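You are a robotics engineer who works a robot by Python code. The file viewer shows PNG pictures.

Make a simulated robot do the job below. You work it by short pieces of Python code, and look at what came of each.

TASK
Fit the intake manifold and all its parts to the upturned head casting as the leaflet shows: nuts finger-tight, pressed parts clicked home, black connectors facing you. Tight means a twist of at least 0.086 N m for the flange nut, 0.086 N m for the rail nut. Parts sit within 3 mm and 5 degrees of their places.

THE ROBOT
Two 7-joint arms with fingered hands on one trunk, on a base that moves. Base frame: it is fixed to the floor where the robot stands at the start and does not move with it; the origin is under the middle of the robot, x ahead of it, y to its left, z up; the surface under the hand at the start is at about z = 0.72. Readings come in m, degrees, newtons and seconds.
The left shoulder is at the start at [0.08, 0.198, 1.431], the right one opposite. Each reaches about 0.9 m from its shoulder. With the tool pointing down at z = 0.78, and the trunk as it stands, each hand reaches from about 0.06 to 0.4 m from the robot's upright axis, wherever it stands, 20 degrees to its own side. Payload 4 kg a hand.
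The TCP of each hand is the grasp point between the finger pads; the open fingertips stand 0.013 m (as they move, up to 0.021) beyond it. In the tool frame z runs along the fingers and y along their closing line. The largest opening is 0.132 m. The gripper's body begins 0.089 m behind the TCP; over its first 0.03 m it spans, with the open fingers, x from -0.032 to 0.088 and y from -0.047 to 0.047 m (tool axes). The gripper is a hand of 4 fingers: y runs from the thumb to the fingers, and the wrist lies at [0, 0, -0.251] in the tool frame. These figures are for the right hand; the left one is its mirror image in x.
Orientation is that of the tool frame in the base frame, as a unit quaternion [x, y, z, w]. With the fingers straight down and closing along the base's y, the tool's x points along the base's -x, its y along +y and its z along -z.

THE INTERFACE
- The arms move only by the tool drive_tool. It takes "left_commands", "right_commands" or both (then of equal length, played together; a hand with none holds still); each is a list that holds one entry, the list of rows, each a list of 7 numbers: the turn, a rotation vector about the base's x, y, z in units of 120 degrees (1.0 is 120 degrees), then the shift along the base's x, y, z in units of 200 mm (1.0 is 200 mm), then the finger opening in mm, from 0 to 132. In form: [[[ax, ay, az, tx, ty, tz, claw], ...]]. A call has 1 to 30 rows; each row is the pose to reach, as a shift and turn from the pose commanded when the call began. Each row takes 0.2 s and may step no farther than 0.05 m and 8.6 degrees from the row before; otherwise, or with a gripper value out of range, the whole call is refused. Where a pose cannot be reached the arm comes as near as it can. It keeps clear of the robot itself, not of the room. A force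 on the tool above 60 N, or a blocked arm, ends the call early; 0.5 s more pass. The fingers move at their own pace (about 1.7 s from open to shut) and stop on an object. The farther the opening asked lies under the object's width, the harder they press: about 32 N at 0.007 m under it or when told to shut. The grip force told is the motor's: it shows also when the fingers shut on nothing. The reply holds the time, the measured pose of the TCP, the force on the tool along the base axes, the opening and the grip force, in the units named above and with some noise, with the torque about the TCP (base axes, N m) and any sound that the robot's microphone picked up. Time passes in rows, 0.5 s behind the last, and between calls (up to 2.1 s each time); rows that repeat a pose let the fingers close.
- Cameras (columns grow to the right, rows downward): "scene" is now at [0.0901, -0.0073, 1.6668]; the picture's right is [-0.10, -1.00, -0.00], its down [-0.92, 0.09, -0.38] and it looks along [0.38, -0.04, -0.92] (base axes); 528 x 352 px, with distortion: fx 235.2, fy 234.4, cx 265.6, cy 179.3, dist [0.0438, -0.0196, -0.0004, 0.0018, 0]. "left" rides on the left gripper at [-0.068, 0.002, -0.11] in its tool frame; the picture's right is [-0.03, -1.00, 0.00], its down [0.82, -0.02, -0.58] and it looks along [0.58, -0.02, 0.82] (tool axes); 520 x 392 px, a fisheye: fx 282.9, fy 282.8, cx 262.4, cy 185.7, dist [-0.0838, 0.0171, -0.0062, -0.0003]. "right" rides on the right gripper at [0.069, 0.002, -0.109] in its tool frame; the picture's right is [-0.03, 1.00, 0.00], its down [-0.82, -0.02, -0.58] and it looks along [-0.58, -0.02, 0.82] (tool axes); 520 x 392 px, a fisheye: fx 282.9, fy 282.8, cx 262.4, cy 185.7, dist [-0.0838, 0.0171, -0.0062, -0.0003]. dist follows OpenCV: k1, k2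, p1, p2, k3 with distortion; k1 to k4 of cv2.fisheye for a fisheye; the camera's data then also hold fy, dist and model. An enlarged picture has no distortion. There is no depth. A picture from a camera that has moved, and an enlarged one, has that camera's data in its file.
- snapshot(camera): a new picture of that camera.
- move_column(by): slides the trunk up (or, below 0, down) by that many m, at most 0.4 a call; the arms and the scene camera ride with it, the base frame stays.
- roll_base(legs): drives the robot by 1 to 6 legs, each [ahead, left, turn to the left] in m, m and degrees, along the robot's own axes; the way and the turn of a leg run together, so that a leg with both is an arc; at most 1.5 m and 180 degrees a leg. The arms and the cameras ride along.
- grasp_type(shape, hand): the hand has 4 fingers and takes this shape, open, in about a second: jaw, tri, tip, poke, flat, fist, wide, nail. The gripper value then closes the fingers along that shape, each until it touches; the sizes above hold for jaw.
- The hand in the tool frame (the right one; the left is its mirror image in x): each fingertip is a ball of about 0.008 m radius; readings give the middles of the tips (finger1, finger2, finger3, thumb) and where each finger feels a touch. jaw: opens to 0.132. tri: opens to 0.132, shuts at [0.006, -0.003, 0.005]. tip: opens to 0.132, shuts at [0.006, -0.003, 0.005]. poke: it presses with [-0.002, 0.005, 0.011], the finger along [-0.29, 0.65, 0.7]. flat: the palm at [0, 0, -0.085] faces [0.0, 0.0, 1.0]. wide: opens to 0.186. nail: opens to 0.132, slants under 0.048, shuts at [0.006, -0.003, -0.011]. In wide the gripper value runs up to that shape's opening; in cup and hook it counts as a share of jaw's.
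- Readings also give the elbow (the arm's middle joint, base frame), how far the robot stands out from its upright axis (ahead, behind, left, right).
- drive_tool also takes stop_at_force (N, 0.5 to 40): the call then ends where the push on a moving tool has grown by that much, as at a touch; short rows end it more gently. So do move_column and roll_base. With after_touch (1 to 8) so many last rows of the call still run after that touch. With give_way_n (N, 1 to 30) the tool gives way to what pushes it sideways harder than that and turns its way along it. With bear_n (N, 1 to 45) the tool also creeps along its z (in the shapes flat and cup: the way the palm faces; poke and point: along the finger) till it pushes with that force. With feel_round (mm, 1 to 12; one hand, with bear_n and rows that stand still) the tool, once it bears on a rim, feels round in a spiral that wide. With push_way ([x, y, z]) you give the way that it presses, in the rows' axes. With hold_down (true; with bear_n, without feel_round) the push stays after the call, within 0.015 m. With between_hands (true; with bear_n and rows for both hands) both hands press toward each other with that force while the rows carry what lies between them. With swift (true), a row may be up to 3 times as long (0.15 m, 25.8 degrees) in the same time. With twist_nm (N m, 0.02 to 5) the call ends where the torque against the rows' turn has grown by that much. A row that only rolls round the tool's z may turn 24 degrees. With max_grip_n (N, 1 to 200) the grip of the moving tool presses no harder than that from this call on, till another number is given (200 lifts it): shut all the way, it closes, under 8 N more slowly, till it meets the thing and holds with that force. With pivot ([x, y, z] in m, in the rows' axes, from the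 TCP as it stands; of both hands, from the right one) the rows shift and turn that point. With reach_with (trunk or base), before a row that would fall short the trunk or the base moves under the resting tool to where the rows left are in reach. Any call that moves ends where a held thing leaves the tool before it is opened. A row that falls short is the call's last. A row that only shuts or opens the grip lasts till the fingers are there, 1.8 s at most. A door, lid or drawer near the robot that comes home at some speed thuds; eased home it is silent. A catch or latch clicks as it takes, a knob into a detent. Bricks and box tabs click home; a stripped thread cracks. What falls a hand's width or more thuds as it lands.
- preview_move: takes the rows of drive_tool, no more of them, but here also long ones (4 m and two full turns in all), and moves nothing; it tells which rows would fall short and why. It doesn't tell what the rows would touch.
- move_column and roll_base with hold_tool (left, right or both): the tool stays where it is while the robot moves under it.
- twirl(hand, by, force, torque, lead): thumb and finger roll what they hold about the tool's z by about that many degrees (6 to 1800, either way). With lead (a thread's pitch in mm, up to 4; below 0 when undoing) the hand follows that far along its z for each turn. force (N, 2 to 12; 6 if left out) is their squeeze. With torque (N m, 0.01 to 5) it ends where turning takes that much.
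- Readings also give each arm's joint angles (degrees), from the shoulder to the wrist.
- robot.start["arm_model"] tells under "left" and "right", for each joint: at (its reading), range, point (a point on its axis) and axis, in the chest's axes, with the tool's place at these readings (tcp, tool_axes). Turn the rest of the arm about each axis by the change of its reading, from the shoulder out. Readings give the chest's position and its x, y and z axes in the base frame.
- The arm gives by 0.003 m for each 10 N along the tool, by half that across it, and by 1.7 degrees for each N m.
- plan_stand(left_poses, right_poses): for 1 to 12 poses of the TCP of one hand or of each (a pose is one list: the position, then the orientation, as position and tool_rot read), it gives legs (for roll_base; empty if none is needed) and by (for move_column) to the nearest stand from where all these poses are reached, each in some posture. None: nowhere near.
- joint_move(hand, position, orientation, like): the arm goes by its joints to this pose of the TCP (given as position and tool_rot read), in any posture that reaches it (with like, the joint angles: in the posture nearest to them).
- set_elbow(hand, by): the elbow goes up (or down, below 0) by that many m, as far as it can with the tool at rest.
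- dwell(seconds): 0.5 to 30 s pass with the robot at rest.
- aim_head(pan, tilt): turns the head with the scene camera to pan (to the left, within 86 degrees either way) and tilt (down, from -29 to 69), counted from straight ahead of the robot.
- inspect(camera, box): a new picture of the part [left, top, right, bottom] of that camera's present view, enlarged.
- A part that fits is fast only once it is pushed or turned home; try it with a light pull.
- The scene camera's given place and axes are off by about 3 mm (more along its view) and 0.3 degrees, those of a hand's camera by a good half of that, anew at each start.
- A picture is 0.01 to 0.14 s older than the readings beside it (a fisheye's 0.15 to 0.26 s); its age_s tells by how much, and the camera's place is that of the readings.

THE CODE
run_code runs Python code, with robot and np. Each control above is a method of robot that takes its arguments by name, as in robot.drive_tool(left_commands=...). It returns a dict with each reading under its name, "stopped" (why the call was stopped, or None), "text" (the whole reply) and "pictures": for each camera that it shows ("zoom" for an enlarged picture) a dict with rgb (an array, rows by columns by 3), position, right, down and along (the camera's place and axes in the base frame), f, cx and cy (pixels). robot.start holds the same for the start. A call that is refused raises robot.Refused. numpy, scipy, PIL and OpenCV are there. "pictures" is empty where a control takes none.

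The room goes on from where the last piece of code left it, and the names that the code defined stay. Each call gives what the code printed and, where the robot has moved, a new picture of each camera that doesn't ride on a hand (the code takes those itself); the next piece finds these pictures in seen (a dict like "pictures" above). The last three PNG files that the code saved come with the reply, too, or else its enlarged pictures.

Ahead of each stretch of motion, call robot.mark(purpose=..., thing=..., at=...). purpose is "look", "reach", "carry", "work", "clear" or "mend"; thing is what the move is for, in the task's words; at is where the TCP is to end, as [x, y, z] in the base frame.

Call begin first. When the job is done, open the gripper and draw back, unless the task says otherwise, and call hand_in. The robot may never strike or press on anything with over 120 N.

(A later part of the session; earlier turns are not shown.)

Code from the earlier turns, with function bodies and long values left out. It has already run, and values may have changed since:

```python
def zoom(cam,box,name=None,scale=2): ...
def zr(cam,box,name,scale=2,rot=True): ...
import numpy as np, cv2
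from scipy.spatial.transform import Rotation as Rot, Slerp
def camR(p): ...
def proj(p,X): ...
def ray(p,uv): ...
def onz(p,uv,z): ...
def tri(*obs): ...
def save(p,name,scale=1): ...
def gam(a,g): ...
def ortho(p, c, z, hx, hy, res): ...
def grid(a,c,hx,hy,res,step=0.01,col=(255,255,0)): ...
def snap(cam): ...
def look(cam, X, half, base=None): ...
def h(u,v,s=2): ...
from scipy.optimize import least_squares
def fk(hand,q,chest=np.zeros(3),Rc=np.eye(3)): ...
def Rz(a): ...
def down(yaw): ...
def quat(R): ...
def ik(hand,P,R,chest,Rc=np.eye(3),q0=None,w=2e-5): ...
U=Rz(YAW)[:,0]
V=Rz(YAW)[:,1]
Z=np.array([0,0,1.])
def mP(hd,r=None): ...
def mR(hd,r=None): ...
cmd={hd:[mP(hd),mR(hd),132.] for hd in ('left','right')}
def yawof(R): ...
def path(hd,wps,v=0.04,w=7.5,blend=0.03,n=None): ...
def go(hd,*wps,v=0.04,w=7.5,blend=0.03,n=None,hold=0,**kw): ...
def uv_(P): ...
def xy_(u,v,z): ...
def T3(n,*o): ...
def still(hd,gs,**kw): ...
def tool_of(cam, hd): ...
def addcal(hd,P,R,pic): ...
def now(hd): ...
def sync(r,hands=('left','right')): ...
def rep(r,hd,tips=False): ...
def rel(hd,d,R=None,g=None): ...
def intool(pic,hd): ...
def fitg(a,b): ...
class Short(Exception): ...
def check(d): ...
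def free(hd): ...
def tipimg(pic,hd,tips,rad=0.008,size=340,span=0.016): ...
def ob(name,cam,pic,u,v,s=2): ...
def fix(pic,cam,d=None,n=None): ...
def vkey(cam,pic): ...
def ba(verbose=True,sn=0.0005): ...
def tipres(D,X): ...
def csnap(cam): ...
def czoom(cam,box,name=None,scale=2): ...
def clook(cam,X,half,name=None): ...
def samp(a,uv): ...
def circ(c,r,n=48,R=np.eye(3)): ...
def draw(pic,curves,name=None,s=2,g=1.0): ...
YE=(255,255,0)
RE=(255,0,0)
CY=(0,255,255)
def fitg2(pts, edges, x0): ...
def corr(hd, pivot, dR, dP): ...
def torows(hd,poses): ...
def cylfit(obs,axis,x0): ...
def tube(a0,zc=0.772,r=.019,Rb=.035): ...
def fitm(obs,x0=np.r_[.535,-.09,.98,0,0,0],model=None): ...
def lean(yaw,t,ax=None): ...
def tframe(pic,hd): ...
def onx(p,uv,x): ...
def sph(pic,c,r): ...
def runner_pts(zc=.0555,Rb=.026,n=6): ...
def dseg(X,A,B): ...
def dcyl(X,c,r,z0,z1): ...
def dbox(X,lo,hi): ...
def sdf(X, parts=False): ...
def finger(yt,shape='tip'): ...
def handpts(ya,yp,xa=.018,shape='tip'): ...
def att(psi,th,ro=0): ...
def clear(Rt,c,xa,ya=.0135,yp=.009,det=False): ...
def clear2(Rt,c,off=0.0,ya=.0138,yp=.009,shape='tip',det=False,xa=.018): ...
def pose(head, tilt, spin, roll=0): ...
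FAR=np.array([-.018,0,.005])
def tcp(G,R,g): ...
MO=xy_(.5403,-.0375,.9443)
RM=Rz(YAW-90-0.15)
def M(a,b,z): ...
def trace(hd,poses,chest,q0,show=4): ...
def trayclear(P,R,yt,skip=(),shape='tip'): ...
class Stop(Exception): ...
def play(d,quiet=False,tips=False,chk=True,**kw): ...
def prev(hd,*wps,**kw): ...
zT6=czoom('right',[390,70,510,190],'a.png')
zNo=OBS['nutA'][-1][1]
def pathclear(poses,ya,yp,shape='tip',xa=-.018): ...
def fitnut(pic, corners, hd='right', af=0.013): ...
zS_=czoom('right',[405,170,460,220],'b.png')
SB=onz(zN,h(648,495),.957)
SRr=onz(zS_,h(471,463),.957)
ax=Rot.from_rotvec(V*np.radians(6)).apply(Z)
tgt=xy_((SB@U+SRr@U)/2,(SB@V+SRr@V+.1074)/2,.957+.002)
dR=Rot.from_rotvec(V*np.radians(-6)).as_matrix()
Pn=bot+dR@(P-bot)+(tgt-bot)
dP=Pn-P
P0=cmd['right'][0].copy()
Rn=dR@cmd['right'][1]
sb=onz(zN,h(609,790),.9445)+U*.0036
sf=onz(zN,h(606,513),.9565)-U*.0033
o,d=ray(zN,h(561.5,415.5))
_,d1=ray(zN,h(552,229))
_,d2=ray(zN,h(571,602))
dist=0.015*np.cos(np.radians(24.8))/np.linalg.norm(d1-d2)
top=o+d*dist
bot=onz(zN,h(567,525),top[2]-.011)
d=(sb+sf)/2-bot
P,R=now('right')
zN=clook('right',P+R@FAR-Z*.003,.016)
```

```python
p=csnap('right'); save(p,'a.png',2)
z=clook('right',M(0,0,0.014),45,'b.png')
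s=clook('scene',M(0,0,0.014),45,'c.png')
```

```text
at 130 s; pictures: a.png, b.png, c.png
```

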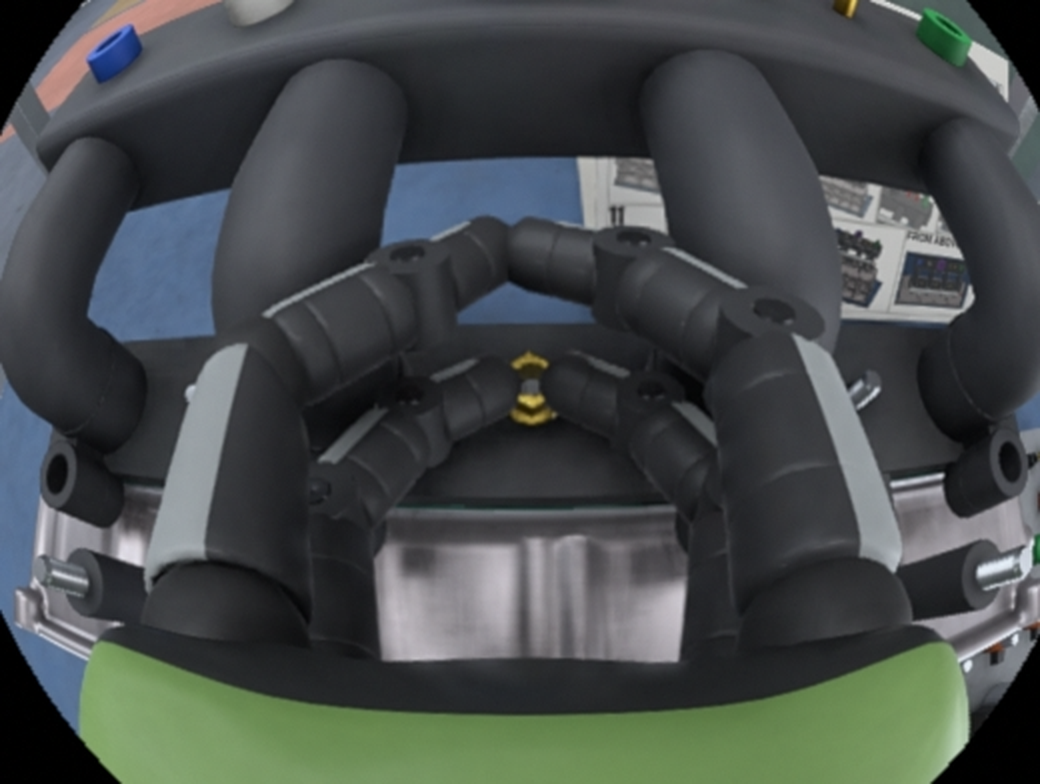

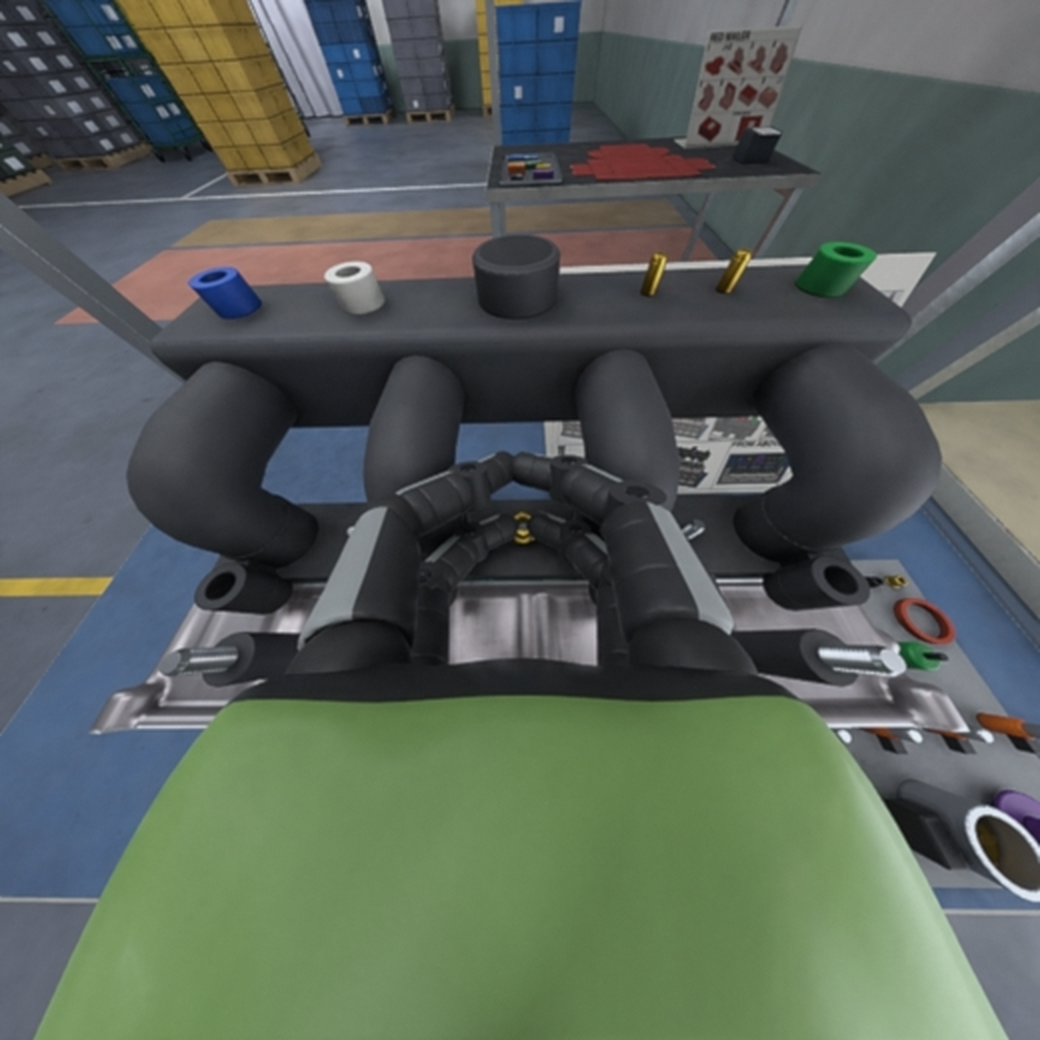

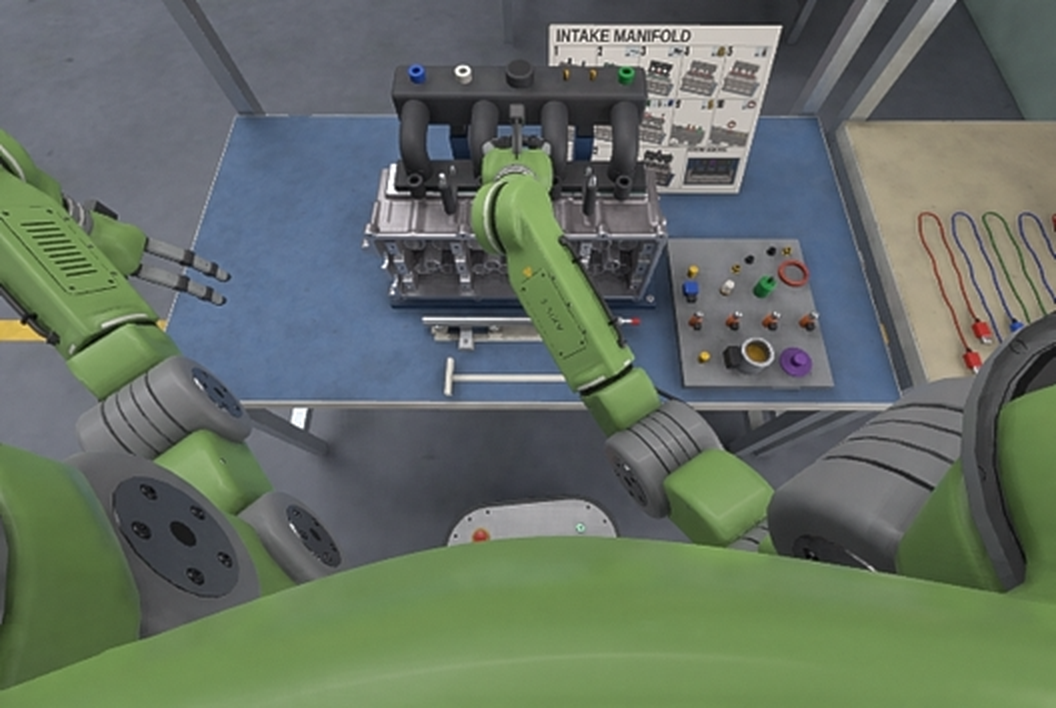

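```python
z=clook('right',M(0,0,0.014),0.022,'b.png')
P,R=now('right'); G=P+R@FAR; print('grip M',(G-MO)@RM, 'cmd',(cmd['right'][0]+cmd['right'][1]@FAR-MO)@RM)
print((z['position']-MO)@RM)
print(robot.twirl.__doc__)
```

```text
grip M [ 0.002  -0.0017  0.0188] cmd [ 0.0021 -0.0017  0.0187]
[ 0.0046 -0.0623  0.1486]
None
at 133 s; pictures: b.png
```

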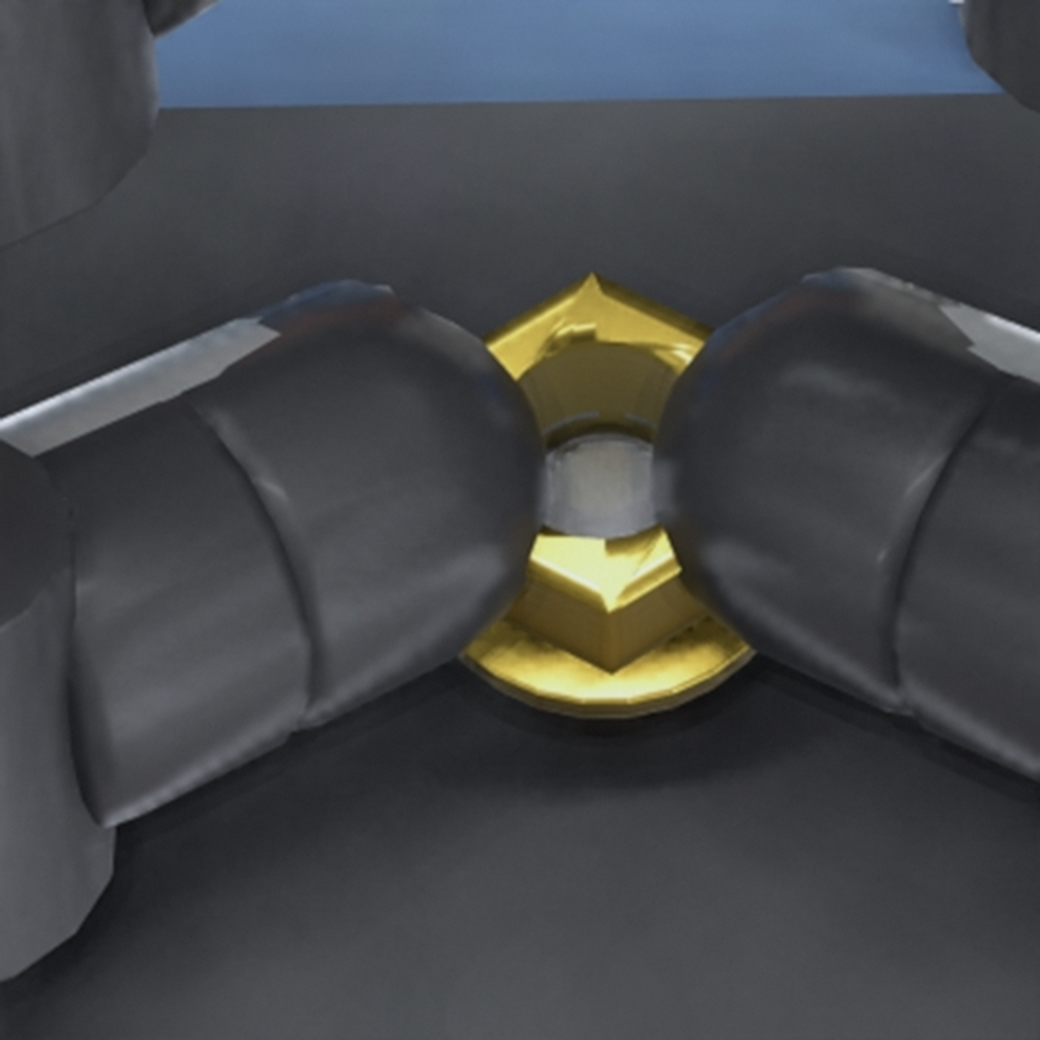

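```python
SA={'L':-.1072,'M':0.,'R':.1072}
def TIP(yt,s=-1,x=-.018): return np.array([x,s*yt,.005])
def orbclear(head,tilt,roll,yt,a0,s=-1,rad=.0125,zs=(.009,.02),det=False,nuth=.0135):
    R=pose(head,tilt,180,roll); H=handpts(yt,yt,-.018); act=0 if s>0 else 12
    Hm=((H[:,:3]-TIP(yt,s))@R.T)@RM
    t=np.linspace(0,2*np.pi,12,endpoint=False)
    C=np.array([[a0+rad*np.cos(x),rad*np.sin(x),z] for x in t for z in zs])
    W=C[:,None,:]+Hm[None]; o=sdf(W,True)
    for k,a in SA.items(): o['nut'+k]=dcyl(W,(a,0),.009,0,nuth if abs(a-a0)>.01 else .0135)
    o['spigot']=dcyl(W,(0,.105),.02,0,.0975)
    res={}
    for k,v in o.items():
        d=v-H[None,:,3]
        if k=='flange' or (k.startswith('nut') and abs(SA[k[3]]-a0)<.01): d=d.copy(); d[:,act:act+5]=1
        res[k]=(d.min(),int(d.min(0).argmin()))
    if det: return {k:(round(v[0]*1000,1),v[1]) for k,v in sorted(res.items(),key=lambda kv:kv[1][0])[:4]}
    return min(v[0] for v in res.values())
out=[]
for head in (-10,0,10):
  for tilt in (10,20,30,40,50):
    for roll in (-16,-12,-8,-4,4,8,12,16):
      for yt in (.045,.05,.055,.06,.065):
        out.append((orbclear(head,tilt,roll,yt,0.,-1),head,tilt,roll,yt))
out.sort(reverse=True)
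for o in out[:12]: print(o[1:],orbclear(*o[1:],0.,-1,det=True))
print('release clearances')
P,R,_=cmd['right']; P=P-RM@np.array([.003,-.0025,0])
for yt in (.008,.014,.016): print(yt,pathclear([(P,R,0)],yt,yt))
for d in (-5,-10,-15):
    c=M(0,0,.019); print(d,pathclear([(c+Rz(d)@(P-c),Rz(d)@R,0)],.011,.008))
```

```text
(-10, 10, -8, 0.055) {'nutR': (np.float64(2.8), 0), 'runner': (np.float64(3.0), 18), 'nutM': (np.float64(6.3), 36), 'flange': (np.float64(7.2), 36)}
(-10, 20, -8, 0.055) {'nutR': (np.float64(2.8), 0), 'runner': (np.float64(3.5), 17), 'nutM': (np.float64(6.7), 36), 'post': (np.float64(9.5), 7)}
(-10, 30, -12, 0.06) {'runner': (np.float64(2.1), 24), 'post': (np.float64(4.3), 7), 'nutM': (np.float64(8.4), 36), 'nutR': (np.float64(12.5), 0)}
(0, 40, -8, 0.055) {'runner': (np.float64(1.6), 41), 'nutR': (np.float64(3.0), 0), 'post': (np.float64(4.5), 9), 'nutM': (np.float64(8.7), 17)}
(0, 30, -8, 0.055) {'runner': (np.float64(1.5), 41), 'nutR': (np.float64(3.0), 0), 'nutM': (np.float64(8.6), 36), 'post': (np.float64(15.8), 9)}
(0, 40, -12, 0.06) {'runner': (np.float64(1.4), 41), 'nutM': (np.float64(9.2), 17), 'post': (np.float64(9.4), 8), 'nutR': (np.float64(12.4), 0)}
(0, 30, -12, 0.06) {'runner': (np.float64(1.4), 41), 'nutM': (np.float64(8.5), 36), 'nutR': (np.float64(12.4), 0), 'plenum': (np.float64(18.0), 24)}
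(-10, 40, -16, 0.065) {'post': (np.float64(1.3), 6), 'runner': (np.float64(2.4), 41), 'nutM': (np.float64(10.0), 17), 'seat': (np.float64(17.0), 17)}
(0, 10, -12, 0.06) {'runner': (np.float64(1.3), 43), 'nutM': (np.float64(6.1), 36), 'flange': (np.float64(7.1), 36), 'nutR': (np.float64(12.4), 0)}
(0, 20, -12, 0.06) {'runner': (np.float64(1.2), 42), 'nutM': (np.float64(6.6), 36), 'nutR': (np.float64(12.4), 0), 'flange': (np.float64(13.0), 36)}
(0, 20, -8, 0.055) {'runner': (np.float64(1.2), 42), 'nutR': (np.float64(3.0), 0), 'nutM': (np.float64(6.6), 36), 'flange': (np.float64(13.2), 36)}
(0, 10, -8, 0.055) {'runner': (np.float64(1.1), 43), 'nutR': (np.float64(3.0), 0), 'nutM': (np.float64(6.1), 36), 'flange': (np.float64(7.2), 36)}
release clearances
0.008 (np.float64(0.8), (0, 'runner', 41))
0.014 (np.float64(-3.2), (0, 'runner', 40))
0.016 (np.float64(-4.5), (0, 'runner', 40))
-5 (np.float64(-2.1), (0, 'runner', 17))
-10 (np.float64(-5.2), (0, 'runner', 17))
-15 (np.float64(-8.1), (0, 'runner', 17))
at 133 s; pictures: none, as the robot has not moved
```

```python
out=[]
for head in (-12,-9,-6,-3):
  for tilt in (20,25,30,35):
    for roll in (-13,-11,-9):
      for yt in (.056,.058,.06):
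        out.append((orbclear(head,tilt,roll,yt,0.,-1),head,tilt,roll,yt))
out.sort(reverse=True)
for o in out[:6]: print(o[1:],orbclear(*o[1:],0.,-1,det=True))
OFF=RM@np.array([.003,-.0025,0])
P,R,_=cmd['right']; G0=P+R@FAR
for t in (61,65,68,71,74):
    R1=Rot.from_rotvec(-V*np.radians(t-61)).as_matrix()@R
    print(t,[pathclear([(tcp(G0,R1,FAR)-OFF,R1,0)],yt,yt) for yt in (.008,.0145,.016)],prev('right',(tcp(G0,R1,FAR),R1,0)))
print(np.round(RM.T@R,3))
```

```text
(-6, 25, -9, 0.058) {'runner': (np.float64(4.1), 42), 'nutR': (np.float64(5.6), 0), 'nutM': (np.float64(7.4), 36), 'post': (np.float64(11.4), 8)}
(-6, 20, -9, 0.058) {'runner': (np.float64(4.1), 25), 'nutR': (np.float64(5.6), 0), 'nutM': (np.float64(6.6), 36), 'flange': (np.float64(13.2), 36)}
(-6, 30, -9, 0.058) {'runner': (np.float64(3.9), 42), 'nutR': (np.float64(5.6), 0), 'post': (np.float64(6.7), 8), 'nutM': (np.float64(8.5), 36)}
(-9, 20, -11, 0.058) {'runner': (np.float64(3.9), 43), 'nutM': (np.float64(6.6), 36), 'nutR': (np.float64(9.6), 0), 'post': (np.float64(12.7), 7)}
(-9, 20, -9, 0.056) {'runner': (np.float64(3.8), 17), 'nutR': (np.float64(5.0), 0), 'nutM': (np.float64(6.6), 36), 'post': (np.float64(11.4), 7)}
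(-12, 25, -11, 0.058) {'runner': (np.float64(3.6), 18), 'post': (np.float64(4.9), 6), 'nutM': (np.float64(7.5), 36), 'nutR': (np.float64(9.8), 0)}
61 [(np.float64(0.8), (0, 'runner', 41)), (np.float64(-3.5), (0, 'runner', 40)), (np.float64(-4.5), (0, 'runner', 40))] ok
65 [(np.float64(1.8), (0, 'runner', 40)), (np.float64(-2.6), (0, 'runner', 40)), (np.float64(-3.6), (0, 'runner', 40))] ok
68 [(np.float64(2.0), (0, 'seat', 19)), (np.float64(-1.9), (0, 'runner', 40)), (np.float64(-2.9), (0, 'runner', 40))] ok
71 [(np.float64(0.2), (0, 'seat', 19)), (np.float64(-1.3), (0, 'runner', 16)), (np.float64(-2.2), (0, 'runner', 16))] ok
74 [(np.float64(-1.7), (0, 'seat', 19)), (np.float64(-2.7), (0, 'seat', 18)), (np.float64(-3.2), (0, 'seat', 18))] ok
[[ 0.003  1.    -0.004]
 [ 0.483  0.002  0.876]
 [ 0.876 -0.005 -0.483]]
at 135 s; pictures: scene
```

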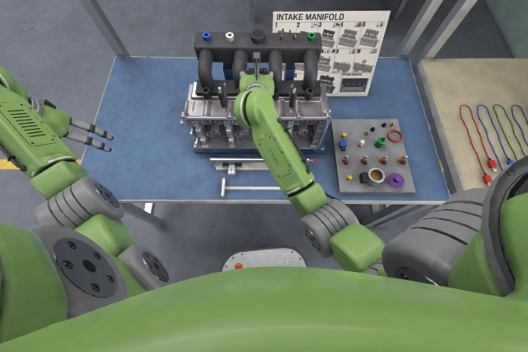

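```python
robot.mark(purpose='work',thing='flange nut on the middle stud',at=cmd['right'][0].tolist())
P,R,_=cmd['right']; G0=P+R@FAR
def tl(t): return Rot.from_rotvec(-V*np.radians(t)).as_matrix()@R
ps=[(tcp(G0-Z*dz,tl(t),FAR),tl(t),0) for t,dz in ((2,.0005),(4,.001),(6,.0015))]
r=play({'right':ps},tips=True,stop_at_force=6)
print(r['right_touch'] if 'right_touch' in r else '')
z=clook('right',M(.003,-.0025,0.016),0.022,'b.png')
P,R=now('right'); print('grip M',(P+R@FAR-MO)@RM)
```

```text
R t136.6 [ 0.5353 -0.091   0.9807] uv [ 0.5415 -0.0393] yaw 174.5 tilt [52.5 -5. ] F [-0.4, -0.1, -0.5] M [-0.01, 0.02, -0.02] op 0.0108 gf 10.4
   tips [[0.018, 0.0027, 0.0011], [-0.0182, 0.0111, 0.0038], [-0.0179, -0.0087, 0.004], [0.0185, -0.0085, 0.0014]]
   | right_touch: [-, [-0.0193, 0.0082, 0.0051], [-0.0188, -0.006, 0.0053], -] | stops so far: 1
[None, [-0.0193, 0.0082, 0.0051], [-0.0188, -0.006, 0.0053], None]
grip M [ 0.0018 -0.0012  0.0178]
at 138 s; pictures: scene, b.png
```

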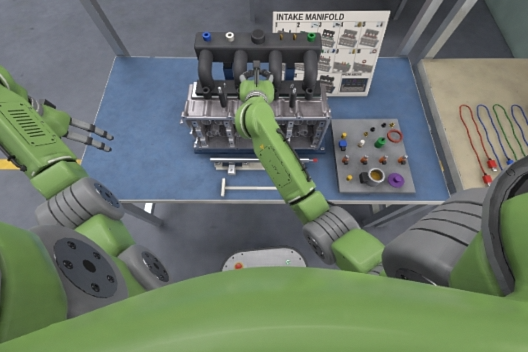

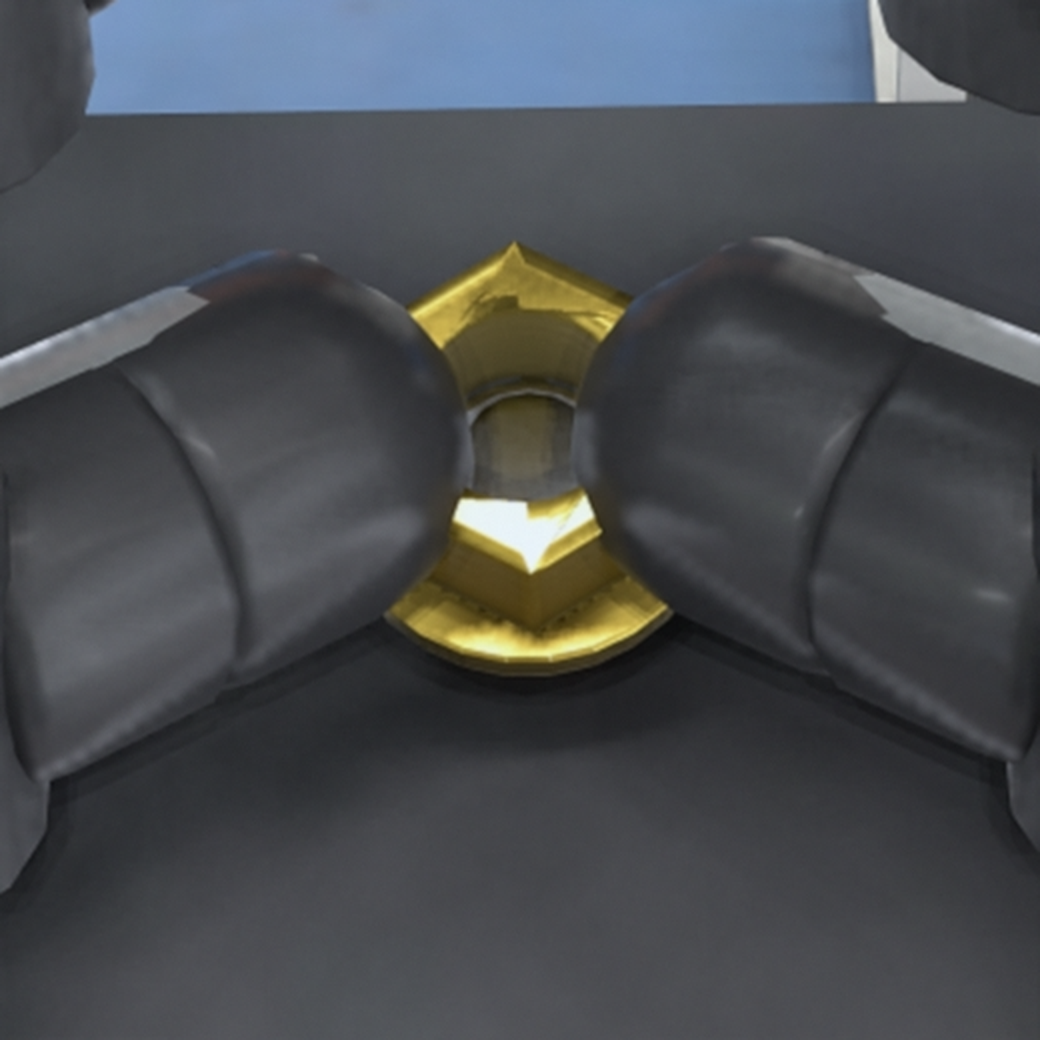

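```python
zb=z
L_=[(k,v) for k,v in list(globals().items()) if isinstance(v,dict) and 'rgb' in v and 'position' in v]
for k,v in L_:
    o=np.array(v['position']); d=np.array(v['along']); 
    hit=o+d*(0.728-o[2])/d[2]
    print(k,v['rgb'].shape[:2],'f%.0f'%v['f'],uv_(o),'->',uv_(hit)[:2])
```

```text
z (520, 520) f1665 [ 0.4654 -0.0414  1.085 ] -> [ 0.6875 -0.0339]
S0 (352, 528) f235 [0.0904 0.0014 1.6668] -> [0.478  0.0026]
R0 (392, 520) f283 [ 0.3175 -0.3592  1.1846] -> [ 0.6402 -0.3358]
L0 (392, 520) f283 [ 0.5262 -0.0179  1.0966] -> [ 0.2666 -0.0493]
zS_tray (354, 528) f1415 [0.0904 0.0014 1.6668] -> [0.478  0.0026]
zR_tray (520, 520) f581 [ 0.3175 -0.3592  1.1846] -> [ 0.6402 -0.3358]
zS_head (354, 528) f1770 [0.0904 0.0014 1.6668] -> [0.478  0.0026]
zL_head (520, 520) f268 [ 0.5262 -0.0179  1.0966] -> [ 0.2666 -0.0493]
zR_head (520, 520) f659 [ 0.3175 -0.3592  1.1846] -> [ 0.6402 -0.3358]
zL_a (520, 520) f273 [ 0.5262 -0.0179  1.0966] -> [ 0.2666 -0.0493]
zL_b (520, 520) f623 [ 0.5262 -0.0179  1.0966] -> [ 0.2666 -0.0493]
zL_c (520, 520) f250 [ 0.5262 -0.0179  1.0966] -> [ 0.2666 -0.0493]
zS_man (354, 528) f863 [0.0904 0.0014 1.6668] -> [0.478  0.0026]
zS_g (354, 528) f1187 [0.0904 0.0014 1.6668] -> [0.478  0.0026]
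zR_g (520, 520) f796 [ 0.3175 -0.3592  1.1846] -> [ 0.6402 -0.3358]
p (392, 520) f283 [ 0.478  -0.0419  1.0929] -> [ 0.6553 -0.0336]
q (520, 520) f592 [-0.0667 -0.0045 -0.109 ] -> [0.5227 0.0377]
L1 (392, 520) f283 [0.4684 0.3135 1.0128] -> [0.2666 0.3068]
S1 (352, 528) f235 [0.0892 0.0028 1.5304] -> [0.421  0.0031]
zS1 (354, 528) f556 [0.0892 0.0028 1.5304] -> [0.421  0.0031]
zL1a (520, 520) f637 [0.4684 0.3135 1.0128] -> [0.2666 0.3068]
zL1b (520, 520) f259 [0.4684 0.3135 1.0128] -> [0.2666 0.3068]
zS1g (354, 528) f808 [0.0892 0.0028 1.5304] -> [0.421  0.0031]
zS1s (354, 528) f1416 [0.0892 0.0028 1.5304] -> [0.421  0.0031]
zS1t (354, 528) f1426 [0.0892 0.0028 1.5304] -> [0.421  0.0031]
zL1c (520, 520) f1940 [0.4684 0.3135 1.0128] -> [0.2666 0.3068]
zL1d (520, 520) f1940 [0.4684 0.3135 1.0128] -> [0.2666 0.3068]
zS1f (354, 528) f2385 [0.0892 0.0028 1.5304] -> [0.421  0.0031]
L2 (392, 520) f283 [0.4664 0.2819 0.8549] -> [0.3772 0.2816]
L3 (392, 520) f283 [0.4657 0.2832 0.8158] -> [0.4038 0.2825]
Lc (520, 520) f592 [0.4689 0.0413 1.0355] -> [ 0.6677 -0.2675]
pic (520, 520) f819 [ 0.4078 -0.4142  1.0302] -> [ 0.6212 -0.4187]
zc (520, 520) f714 [0.4649 0.2819 0.8121] -> [0.4059 0.2813]
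zg1 (520, 520) f820 [0.5518 0.099  1.1077] -> [ 0.5281 -0.1629]
zS2 (354, 528) f831 [0.0909 0.0009 1.5343] -> [0.4234 0.0023]
zg2 (520, 520) f966 [0.5519 0.0988 1.1078] -> [ 0.5281 -0.1631]
Rr (392, 520) f283 [ 0.3171 -0.3606  1.0442] -> [ 0.5393 -0.3439]
Ln (392, 520) f283 [0.5519 0.0988 1.1078] -> [ 0.5281 -0.1631]
zA (520, 520) f607 [0.5519 0.0988 1.1078] -> [ 0.5281 -0.1631]
zB (520, 520) f738 [0.5519 0.0988 1.1078] -> [ 0.5281 -0.1631]
zS3 (354, 528) f1468 [0.0909 0.0009 1.5343] -> [0.4234 0.0023]
zC (520, 520) f1306 [0.5519 0.0988 1.1078] -> [ 0.5281 -0.1631]
s3 (354, 528) f2780 [0.0916 0.0011 1.5377] -> [0.4216 0.0023]
s2 (354, 528) f735 [0.0922 0.0009 1.5377] -> [0.4219 0.0022]
La (520, 520) f1940 [ 0.5392 -0.0138  1.0701] -> [ 0.5448 -0.2493]
Lb (520, 520) f1940 [ 0.5392 -0.0138  1.0701] -> [ 0.5448 -0.2493]
zM (354, 528) f792 [0.092  0.0011 1.5376] -> [0.4217 0.0023]
zM2 (354, 528) f1439 [0.092  0.0011 1.5376] -> [0.4217 0.0023]
zM3 (354, 528) f1443 [0.092  0.0011 1.5376] -> [0.4217 0.0023]
m0 (354, 528) f863 [0.0915 0.0014 1.6672] -> [0.4746 0.0025]
zG (520, 520) f382 [0.5394 0.0022 1.141 ] -> [ 0.544  -0.2781]
zR1 (520, 520) f399 [ 0.3172 -0.3604  1.0442] -> [ 0.5394 -0.3437]
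zR1a (520, 520) f573 [ 0.3172 -0.3604  1.0442] -> [ 0.5394 -0.3437]
zR1b (520, 520) f944 [ 0.3172 -0.3604  1.0442] -> [ 0.5394 -0.3437]
zR1c (520, 520) f691 [ 0.3172 -0.3604  1.0442] -> [ 0.5394 -0.3437]
sB (354, 528) f596 [0.109  0.018  1.5414] -> [0.4403 0.0192]
L4 (392, 520) f283 [0.7003 0.4375 1.0386] -> [0.6966 0.6582]
zMa (520, 520) f515 [0.7005 0.4387 1.0374] -> [0.697  0.6577]
zMb (520, 520) f485 [0.7005 0.4387 1.0374] -> [0.697  0.6577]
sC (354, 528) f762 [0.2184 0.1174 1.5441] -> [0.5498 0.1166]
zMr (354, 528) f792 [0.092  0.0011 1.5376] -> [0.4217 0.0023]
A0 (520, 520) f630 [0.693  0.4259 0.8681] -> [0.6904 0.5244]
B0 (520, 520) f935 [0.693  0.4259 0.8681] -> [0.6904 0.5244]
C0 (520, 520) f483 [0.693  0.4259 0.8681] -> [0.6904 0.5244]
L5 (392, 520) f283 [ 0.4971 -0.0396  1.1176] -> [ 0.8494 -0.0322]
A1 (520, 520) f630 [ 0.4987 -0.0376  1.0933] -> [ 0.823  -0.0297]
B1 (520, 520) f1362 [ 0.4987 -0.0376  1.0933] -> [ 0.823  -0.0297]
C1 (520, 520) f483 [ 0.4987 -0.0376  1.0933] -> [ 0.823  -0.0297]
sD (354, 528) f697 [0.2174 0.1129 1.5425] -> [0.5486 0.1143]
sE (354, 528) f697 [0.2159 0.1135 1.5427] -> [0.5481 0.1146]
L6 (392, 520) f283 [ 0.4696 -0.0398  1.1634] -> [ 0.8569 -0.0333]
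A2 (520, 520) f586 [ 0.4696 -0.0398  1.1634] -> [ 0.8569 -0.0333]
C2 (520, 520) f574 [ 0.4696 -0.0398  1.1634] -> [ 0.8569 -0.0333]
s (354, 528) f238 [-0.0242 -0.0585  1.5414] -> [ 0.305  -0.0615]
Rz_ (520, 520) f399 [ 0.4107 -0.4144  1.0316] -> [ 0.6257 -0.419 ]
R2 (392, 520) f283 [ 0.4049 -0.4677  1.0019] -> [ 0.599  -0.4724]
sF (354, 528) f694 [ 0.1206 -0.0396  1.5428] -> [ 0.4533 -0.0396]
zT1 (520, 520) f819 [ 0.4078 -0.4142  1.0302] -> [ 0.6212 -0.4187]
zT2 (520, 520) f825 [ 0.4078 -0.4142  1.0302] -> [ 0.6212 -0.4187]
zT3 (520, 520) f537 [ 0.4078 -0.4142  1.0302] -> [ 0.6212 -0.4187]
Rf (520, 520) f223 [ 0.4049 -0.4677  1.0019] -> [ 0.599  -0.4724]
zM2c (354, 528) f1439 [0.092  0.0011 1.5376] -> [0.4217 0.0023]
zM3c (354, 528) f1443 [0.092  0.0011 1.5376] -> [0.4217 0.0023]
zN (520, 520) f1940 [ 0.478  -0.0419  1.0928] -> [ 0.6552 -0.0336]
zT4 (520, 520) f628 [ 0.405  -0.4676  1.0019] -> [ 0.5992 -0.4722]
zT5 (520, 520) f627 [ 0.405  -0.4676  1.0019] -> [ 0.5992 -0.4722]
R3 (392, 520) f283 [ 0.4932 -0.3746  0.8904] -> [ 0.5461 -0.3983]
sG (354, 528) f1009 [-0.0244 -0.0605  1.5403] -> [ 0.3058 -0.0617]
zT6 (520, 520) f478 [ 0.4932 -0.3746  0.8904] -> [ 0.5461 -0.3983]
R3r (392, 520) f283 [ 0.4958 -0.3758  0.8921] -> [ 0.5493 -0.4   ]
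zNo (520, 520) f1378 [ 0.4958 -0.3758  0.8921] -> [ 0.5493 -0.4   ]
zS_ (520, 520) f1561 [ 0.4905 -0.036   1.1085] -> [ 0.6253 -0.0304]
zb (520, 520) f1665 [ 0.4654 -0.0414  1.085 ] -> [ 0.6875 -0.0339]
at 138 s; pictures: none, as the robot has not moved
```

```python
save(zNo,'a.png',2); save(zS_,'b.png',2); save(zT6,'c.png',2)
print(uv_(zNo['position']),np.array(zNo['along'])@np.c_[U,V,Z])
```

```text
[ 0.4958 -0.3758  0.8921] [ 0.3067 -0.1388 -0.9416]
at 138 s; pictures: a.png, b.png, c.png
```

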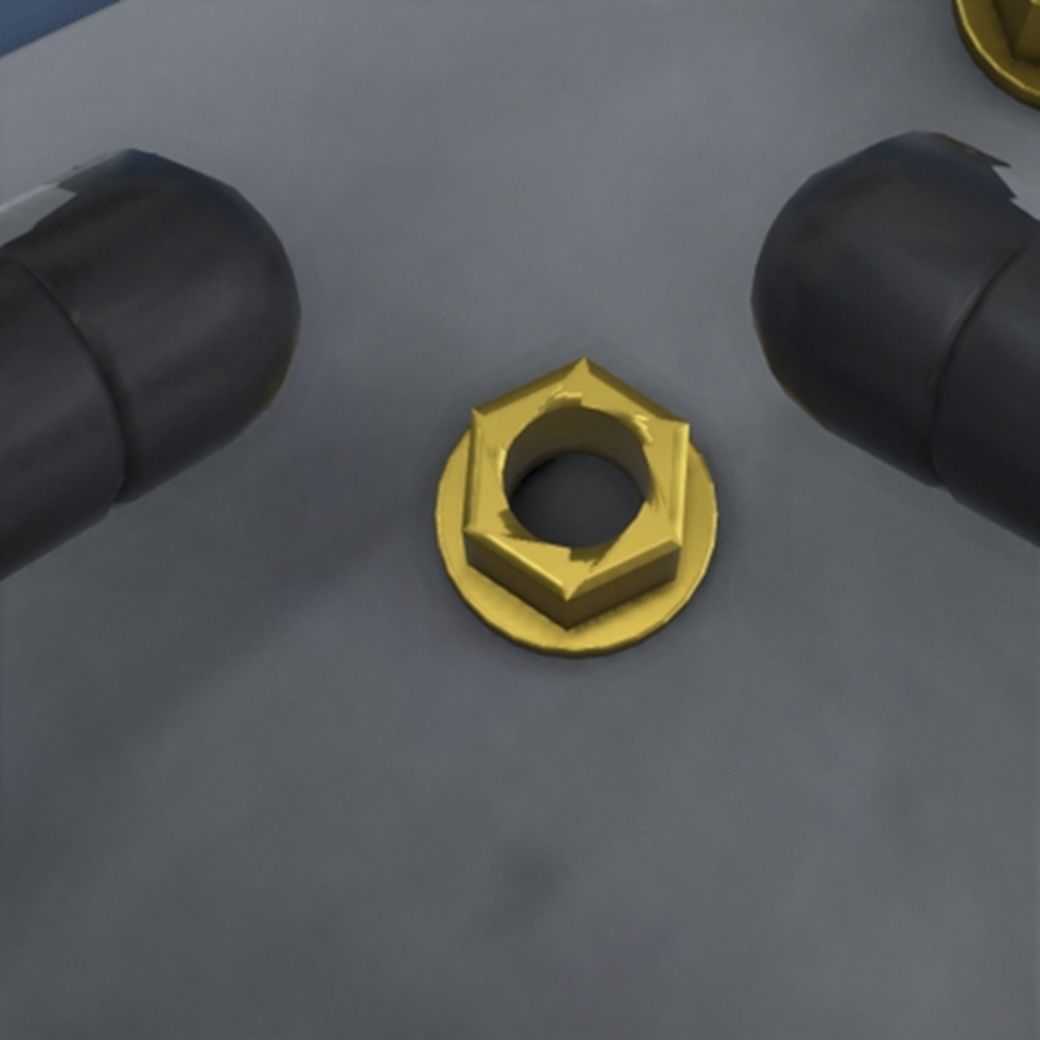

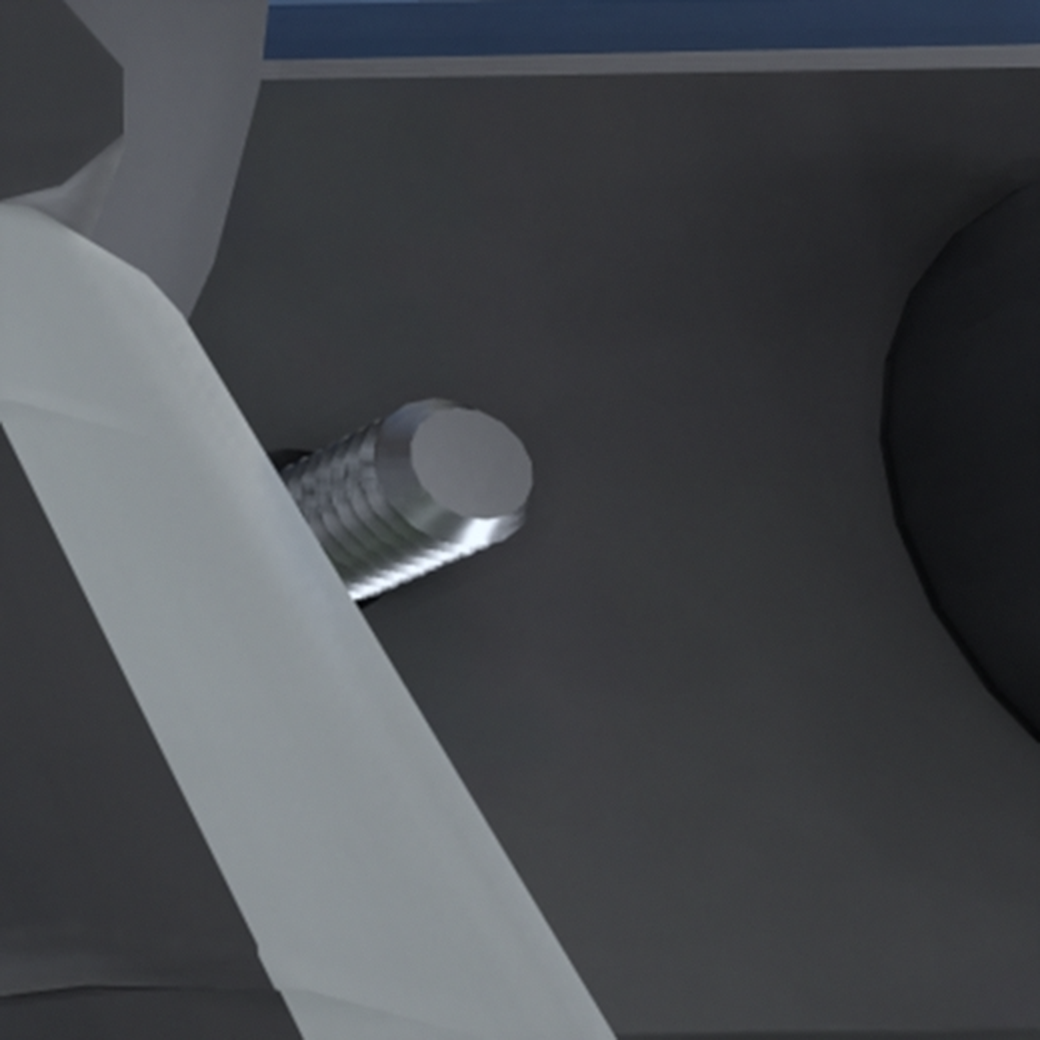

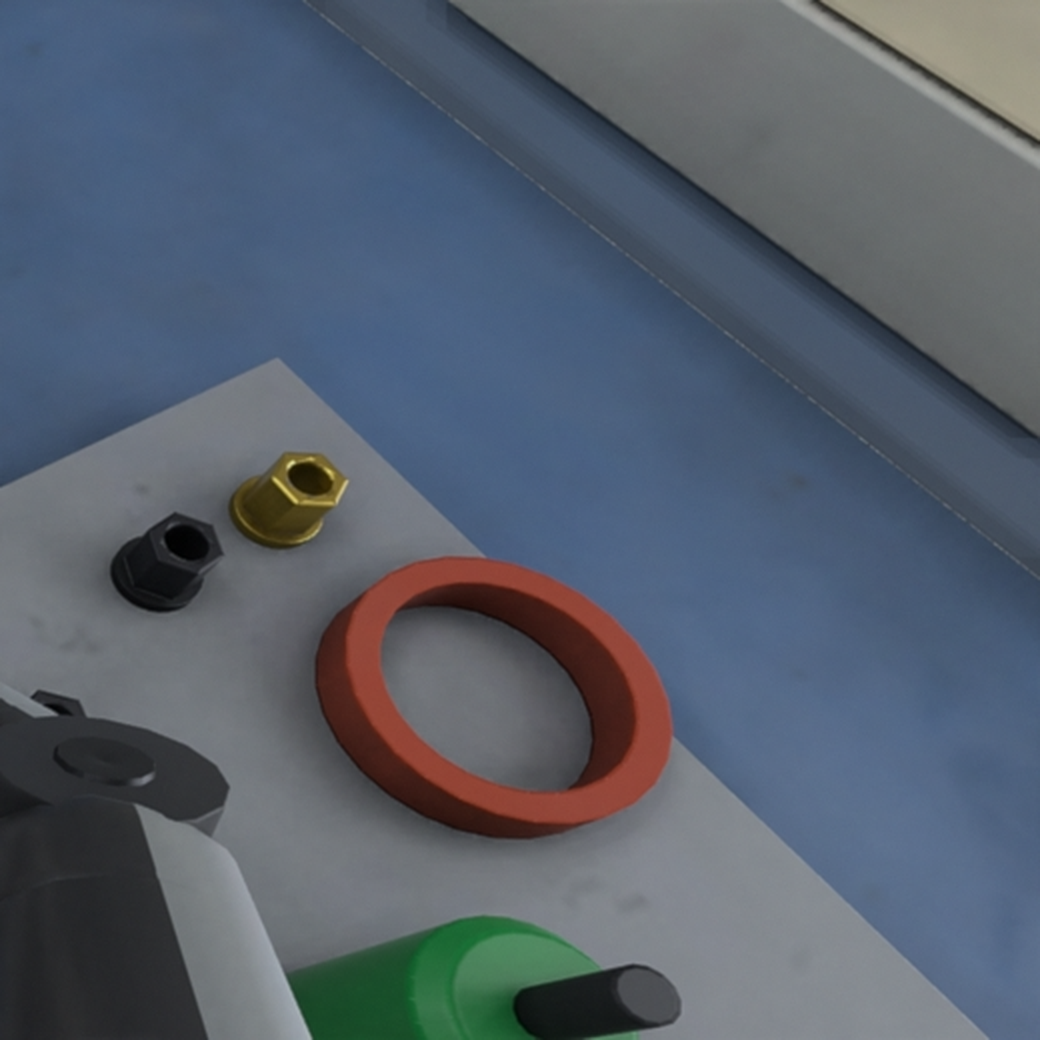

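```python
def dcirc(pic,c,r,uv,R=np.eye(3)):
    q=proj(pic,circ(c,r,720,R)); d=np.linalg.norm(q-uv,axis=1); i=d.argmin(); cen=proj(pic,c)
    return d[i]*np.sign(np.linalg.norm(uv-cen)-np.linalg.norm(q[i]-cen))
pic=zNo if 'raw' in zNo else fix(zNo,'right')
top=[(585,358),(690,425),(681,543),(568,597),(464,530),(472,410)]
def res(x):
    c=np.r_[x[0],x[1],x[2]]; a0,hh,H,rf,rb=x[3:8]; out=[]
    cr=lambda k:.013/np.sqrt(3)*np.array([np.cos(a0-k*np.pi/3),np.sin(a0-k*np.pi/3),0])
    for k,uv in enumerate(top): out+=list(proj(pic,c+cr(k))-h(*uv))
    for k,uv in ((3,(568,628)),(2,(676,578)),(4,(466,563))): out+=list(proj(pic,c+cr(k)-Z*hh)-h(*uv))
    for uv in ((580,649),(436,512),(718,517),(480,612),(680,610)): out.append(dcirc(pic,c-Z*hh,rf,h(*uv)))
    out.append(dcirc(pic,c-Z*H,rf,h(580,658)))
    for uv in ((580,405),(575,548),(502,475),(652,480)): out.append(dcirc(pic,c,rb,h(*uv)))
    out.append(dcirc(pic,c-Z*H,rb,h(580,452)))
    return np.array(out)
c0=onz(pic,h(577,477),.732)
s=least_squares(res,np.r_[c0,-.5,.008,.01,.009,.0044],x_scale=[.001]*3+[.1]+[.001]*4,diff_step=None)
print(uv_(s.x[:3]),np.degrees(s.x[3]),s.x[4:]*1000,np.abs(s.fun).max())
```

```text
[ 0.5319 -0.3947  0.7304] -37.500782787327466 [ 8.4315 10.6776  8.8624  4.4701] 1.3496507730246208
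at 138 s; pictures: none, as the robot has not moved
```

```python
NH,NHH,NRF,NRB=.0107,.0084,.00886,.00447
def dline(pic,A,B,uv):
    a,b=proj(pic,np.array([A,B])); d=(b-a)/np.linalg.norm(b-a); w=uv-a; return d[0]*w[1]-d[1]*w[0]
def fitheld(pic,o,c0):
    def res(x):
        c=x[:3]; Rn=Rot.from_rotvec(x[3:6]).as_matrix()@RM; ax=Rn[:,2]; out=[]
        cr=lambda k:Rn@(.013/np.sqrt(3)*np.array([np.sin(k*np.pi/3),np.cos(k*np.pi/3),0]))
        out+=list(proj(pic,c+cr(0))-h(*o['far']))+list(proj(pic,c+cr(3))-h(*o['near']))
        for k,uv in o['edges']: out.append(dline(pic,c+cr(k),c+cr(k+1),h(*uv)))
        out+=list(proj(pic,c+cr(3)-ax*NHH)-h(*o['nearb']))
        for uv in o['ft']: out.append(dcirc(pic,c-ax*NHH,NRF,h(*uv),Rn))
        for uv in o['fb']: out.append(dcirc(pic,c-ax*NH,NRF,h(*uv),Rn))
        for uv in o['bt']: out.append(dcirc(pic,c,NRB,h(*uv),Rn))
        return np.array(out)
    s=least_squares(res,np.r_[c0,0.001,0.001,0.001],x_scale=[.001]*3+[.1]*3)
    Rn=Rot.from_rotvec(s.x[3:6]).as_matrix()@RM
    print('top',(s.x[:3]-MO)@RM,'bottom',(s.x[:3]-Rn[:,2]*NH-MO)@RM,'axis deg',np.degrees(Rn[:,2]@RM)[:2],'res',np.abs(s.fun).max())
    return s.x[:3],Rn
c,Rn=fitheld(zb,dict(far=(514,240),near=(531,572),edges=[(5,(407,308)),(0,(635,295)),(3,(452,522)),(2,(602,535))],nearb=(533,633),ft=[(535,660),(400,612),(665,603)],fb=[(535,677)],bt=[(520,312),(530,500)]),M(.003,-.002,.018))
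print('stud far edge',(onz(zb,h(525,393),MO[2]+.0127)-MO)@RM)
ST0=M(.003,-.0025,.0127)
draw(zb,[(circ(c,NRB,R=Rn),YE),(circ(c-Rn[:,2]*NH,NRB,R=Rn),RE),(circ(c-Rn[:,2]*NH,NRF,R=Rn),RE),(circ(ST0,.0029),CY),(circ(ST0-Z*.0015,.004),CY)],'a.png')
P,R=now('right'); print('nut top in tool',(c-P)@R)
```

```text
top [ 0.0029 -0.0015  0.0189] bottom [0.0027 0.0003 0.0083] axis deg [ 1.1416 -9.6795] res 3.1557359779646923
stud far edge [0.0028 0.0027 0.0127]
nut top in tool [-0.0171  0.0011  0.0043]
at 140 s; pictures: a.png
```

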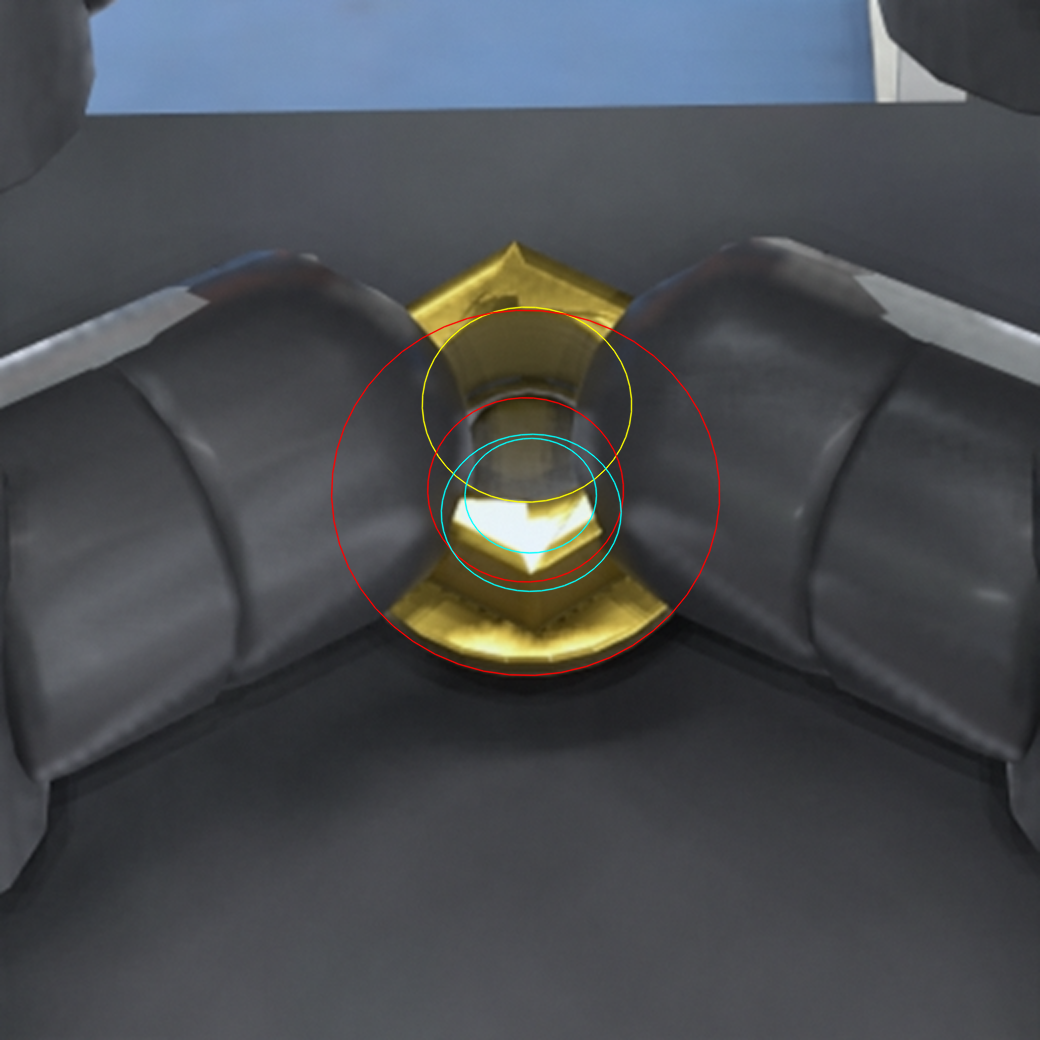

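```python
robot.mark(purpose='clear',thing='flange nut on the middle stud',at=cmd['right'][0].tolist())
piv=M(.0028,-.0003,.0127)
ps=[]
for t,da,g in ((2,.0003,0),(3,.0008,9),(3,.001,15),(3,.001,15)):
    P,R=corr('right',piv,Rot.from_rotvec(V*np.radians(t)).as_matrix(),RM@np.array([da,0,0])); ps.append((P,R,g))
r=play({'right':ps},tips=True)
z=clook('right',M(.003,-.0003,0.014),0.022,'b.png'); p=csnap('right'); save(p,'a.png',2)
P,R=now('right'); print('grip M',(P+R@FAR-MO)@RM)
```

```text
R t141.7 [ 0.5339 -0.0917  0.9815] uv [ 0.5402 -0.0401] yaw 174.6 tilt [51.3 -5. ] F [-1.5, 2.7, 1.3] M [-0.08, 0.01, -0.02] op 0.0142 gf 0.1
   tips [[0.0175, 0.0144, 0.0045], [-0.0185, 0.0156, 0.0048], [-0.0175, -0.0141, 0.0047], [0.0181, -0.0154, 0.0048]]
   | right_touch: [[0.017, 0.0364, -0.0058], [-0.0173, 0.039, -0.0052], [-0.0169, -0.037, -0.0049], -] | stops so far: 1
grip M [ 0.0028 -0.0034  0.0189]
at 142 s; pictures: scene, b.png, a.png
```

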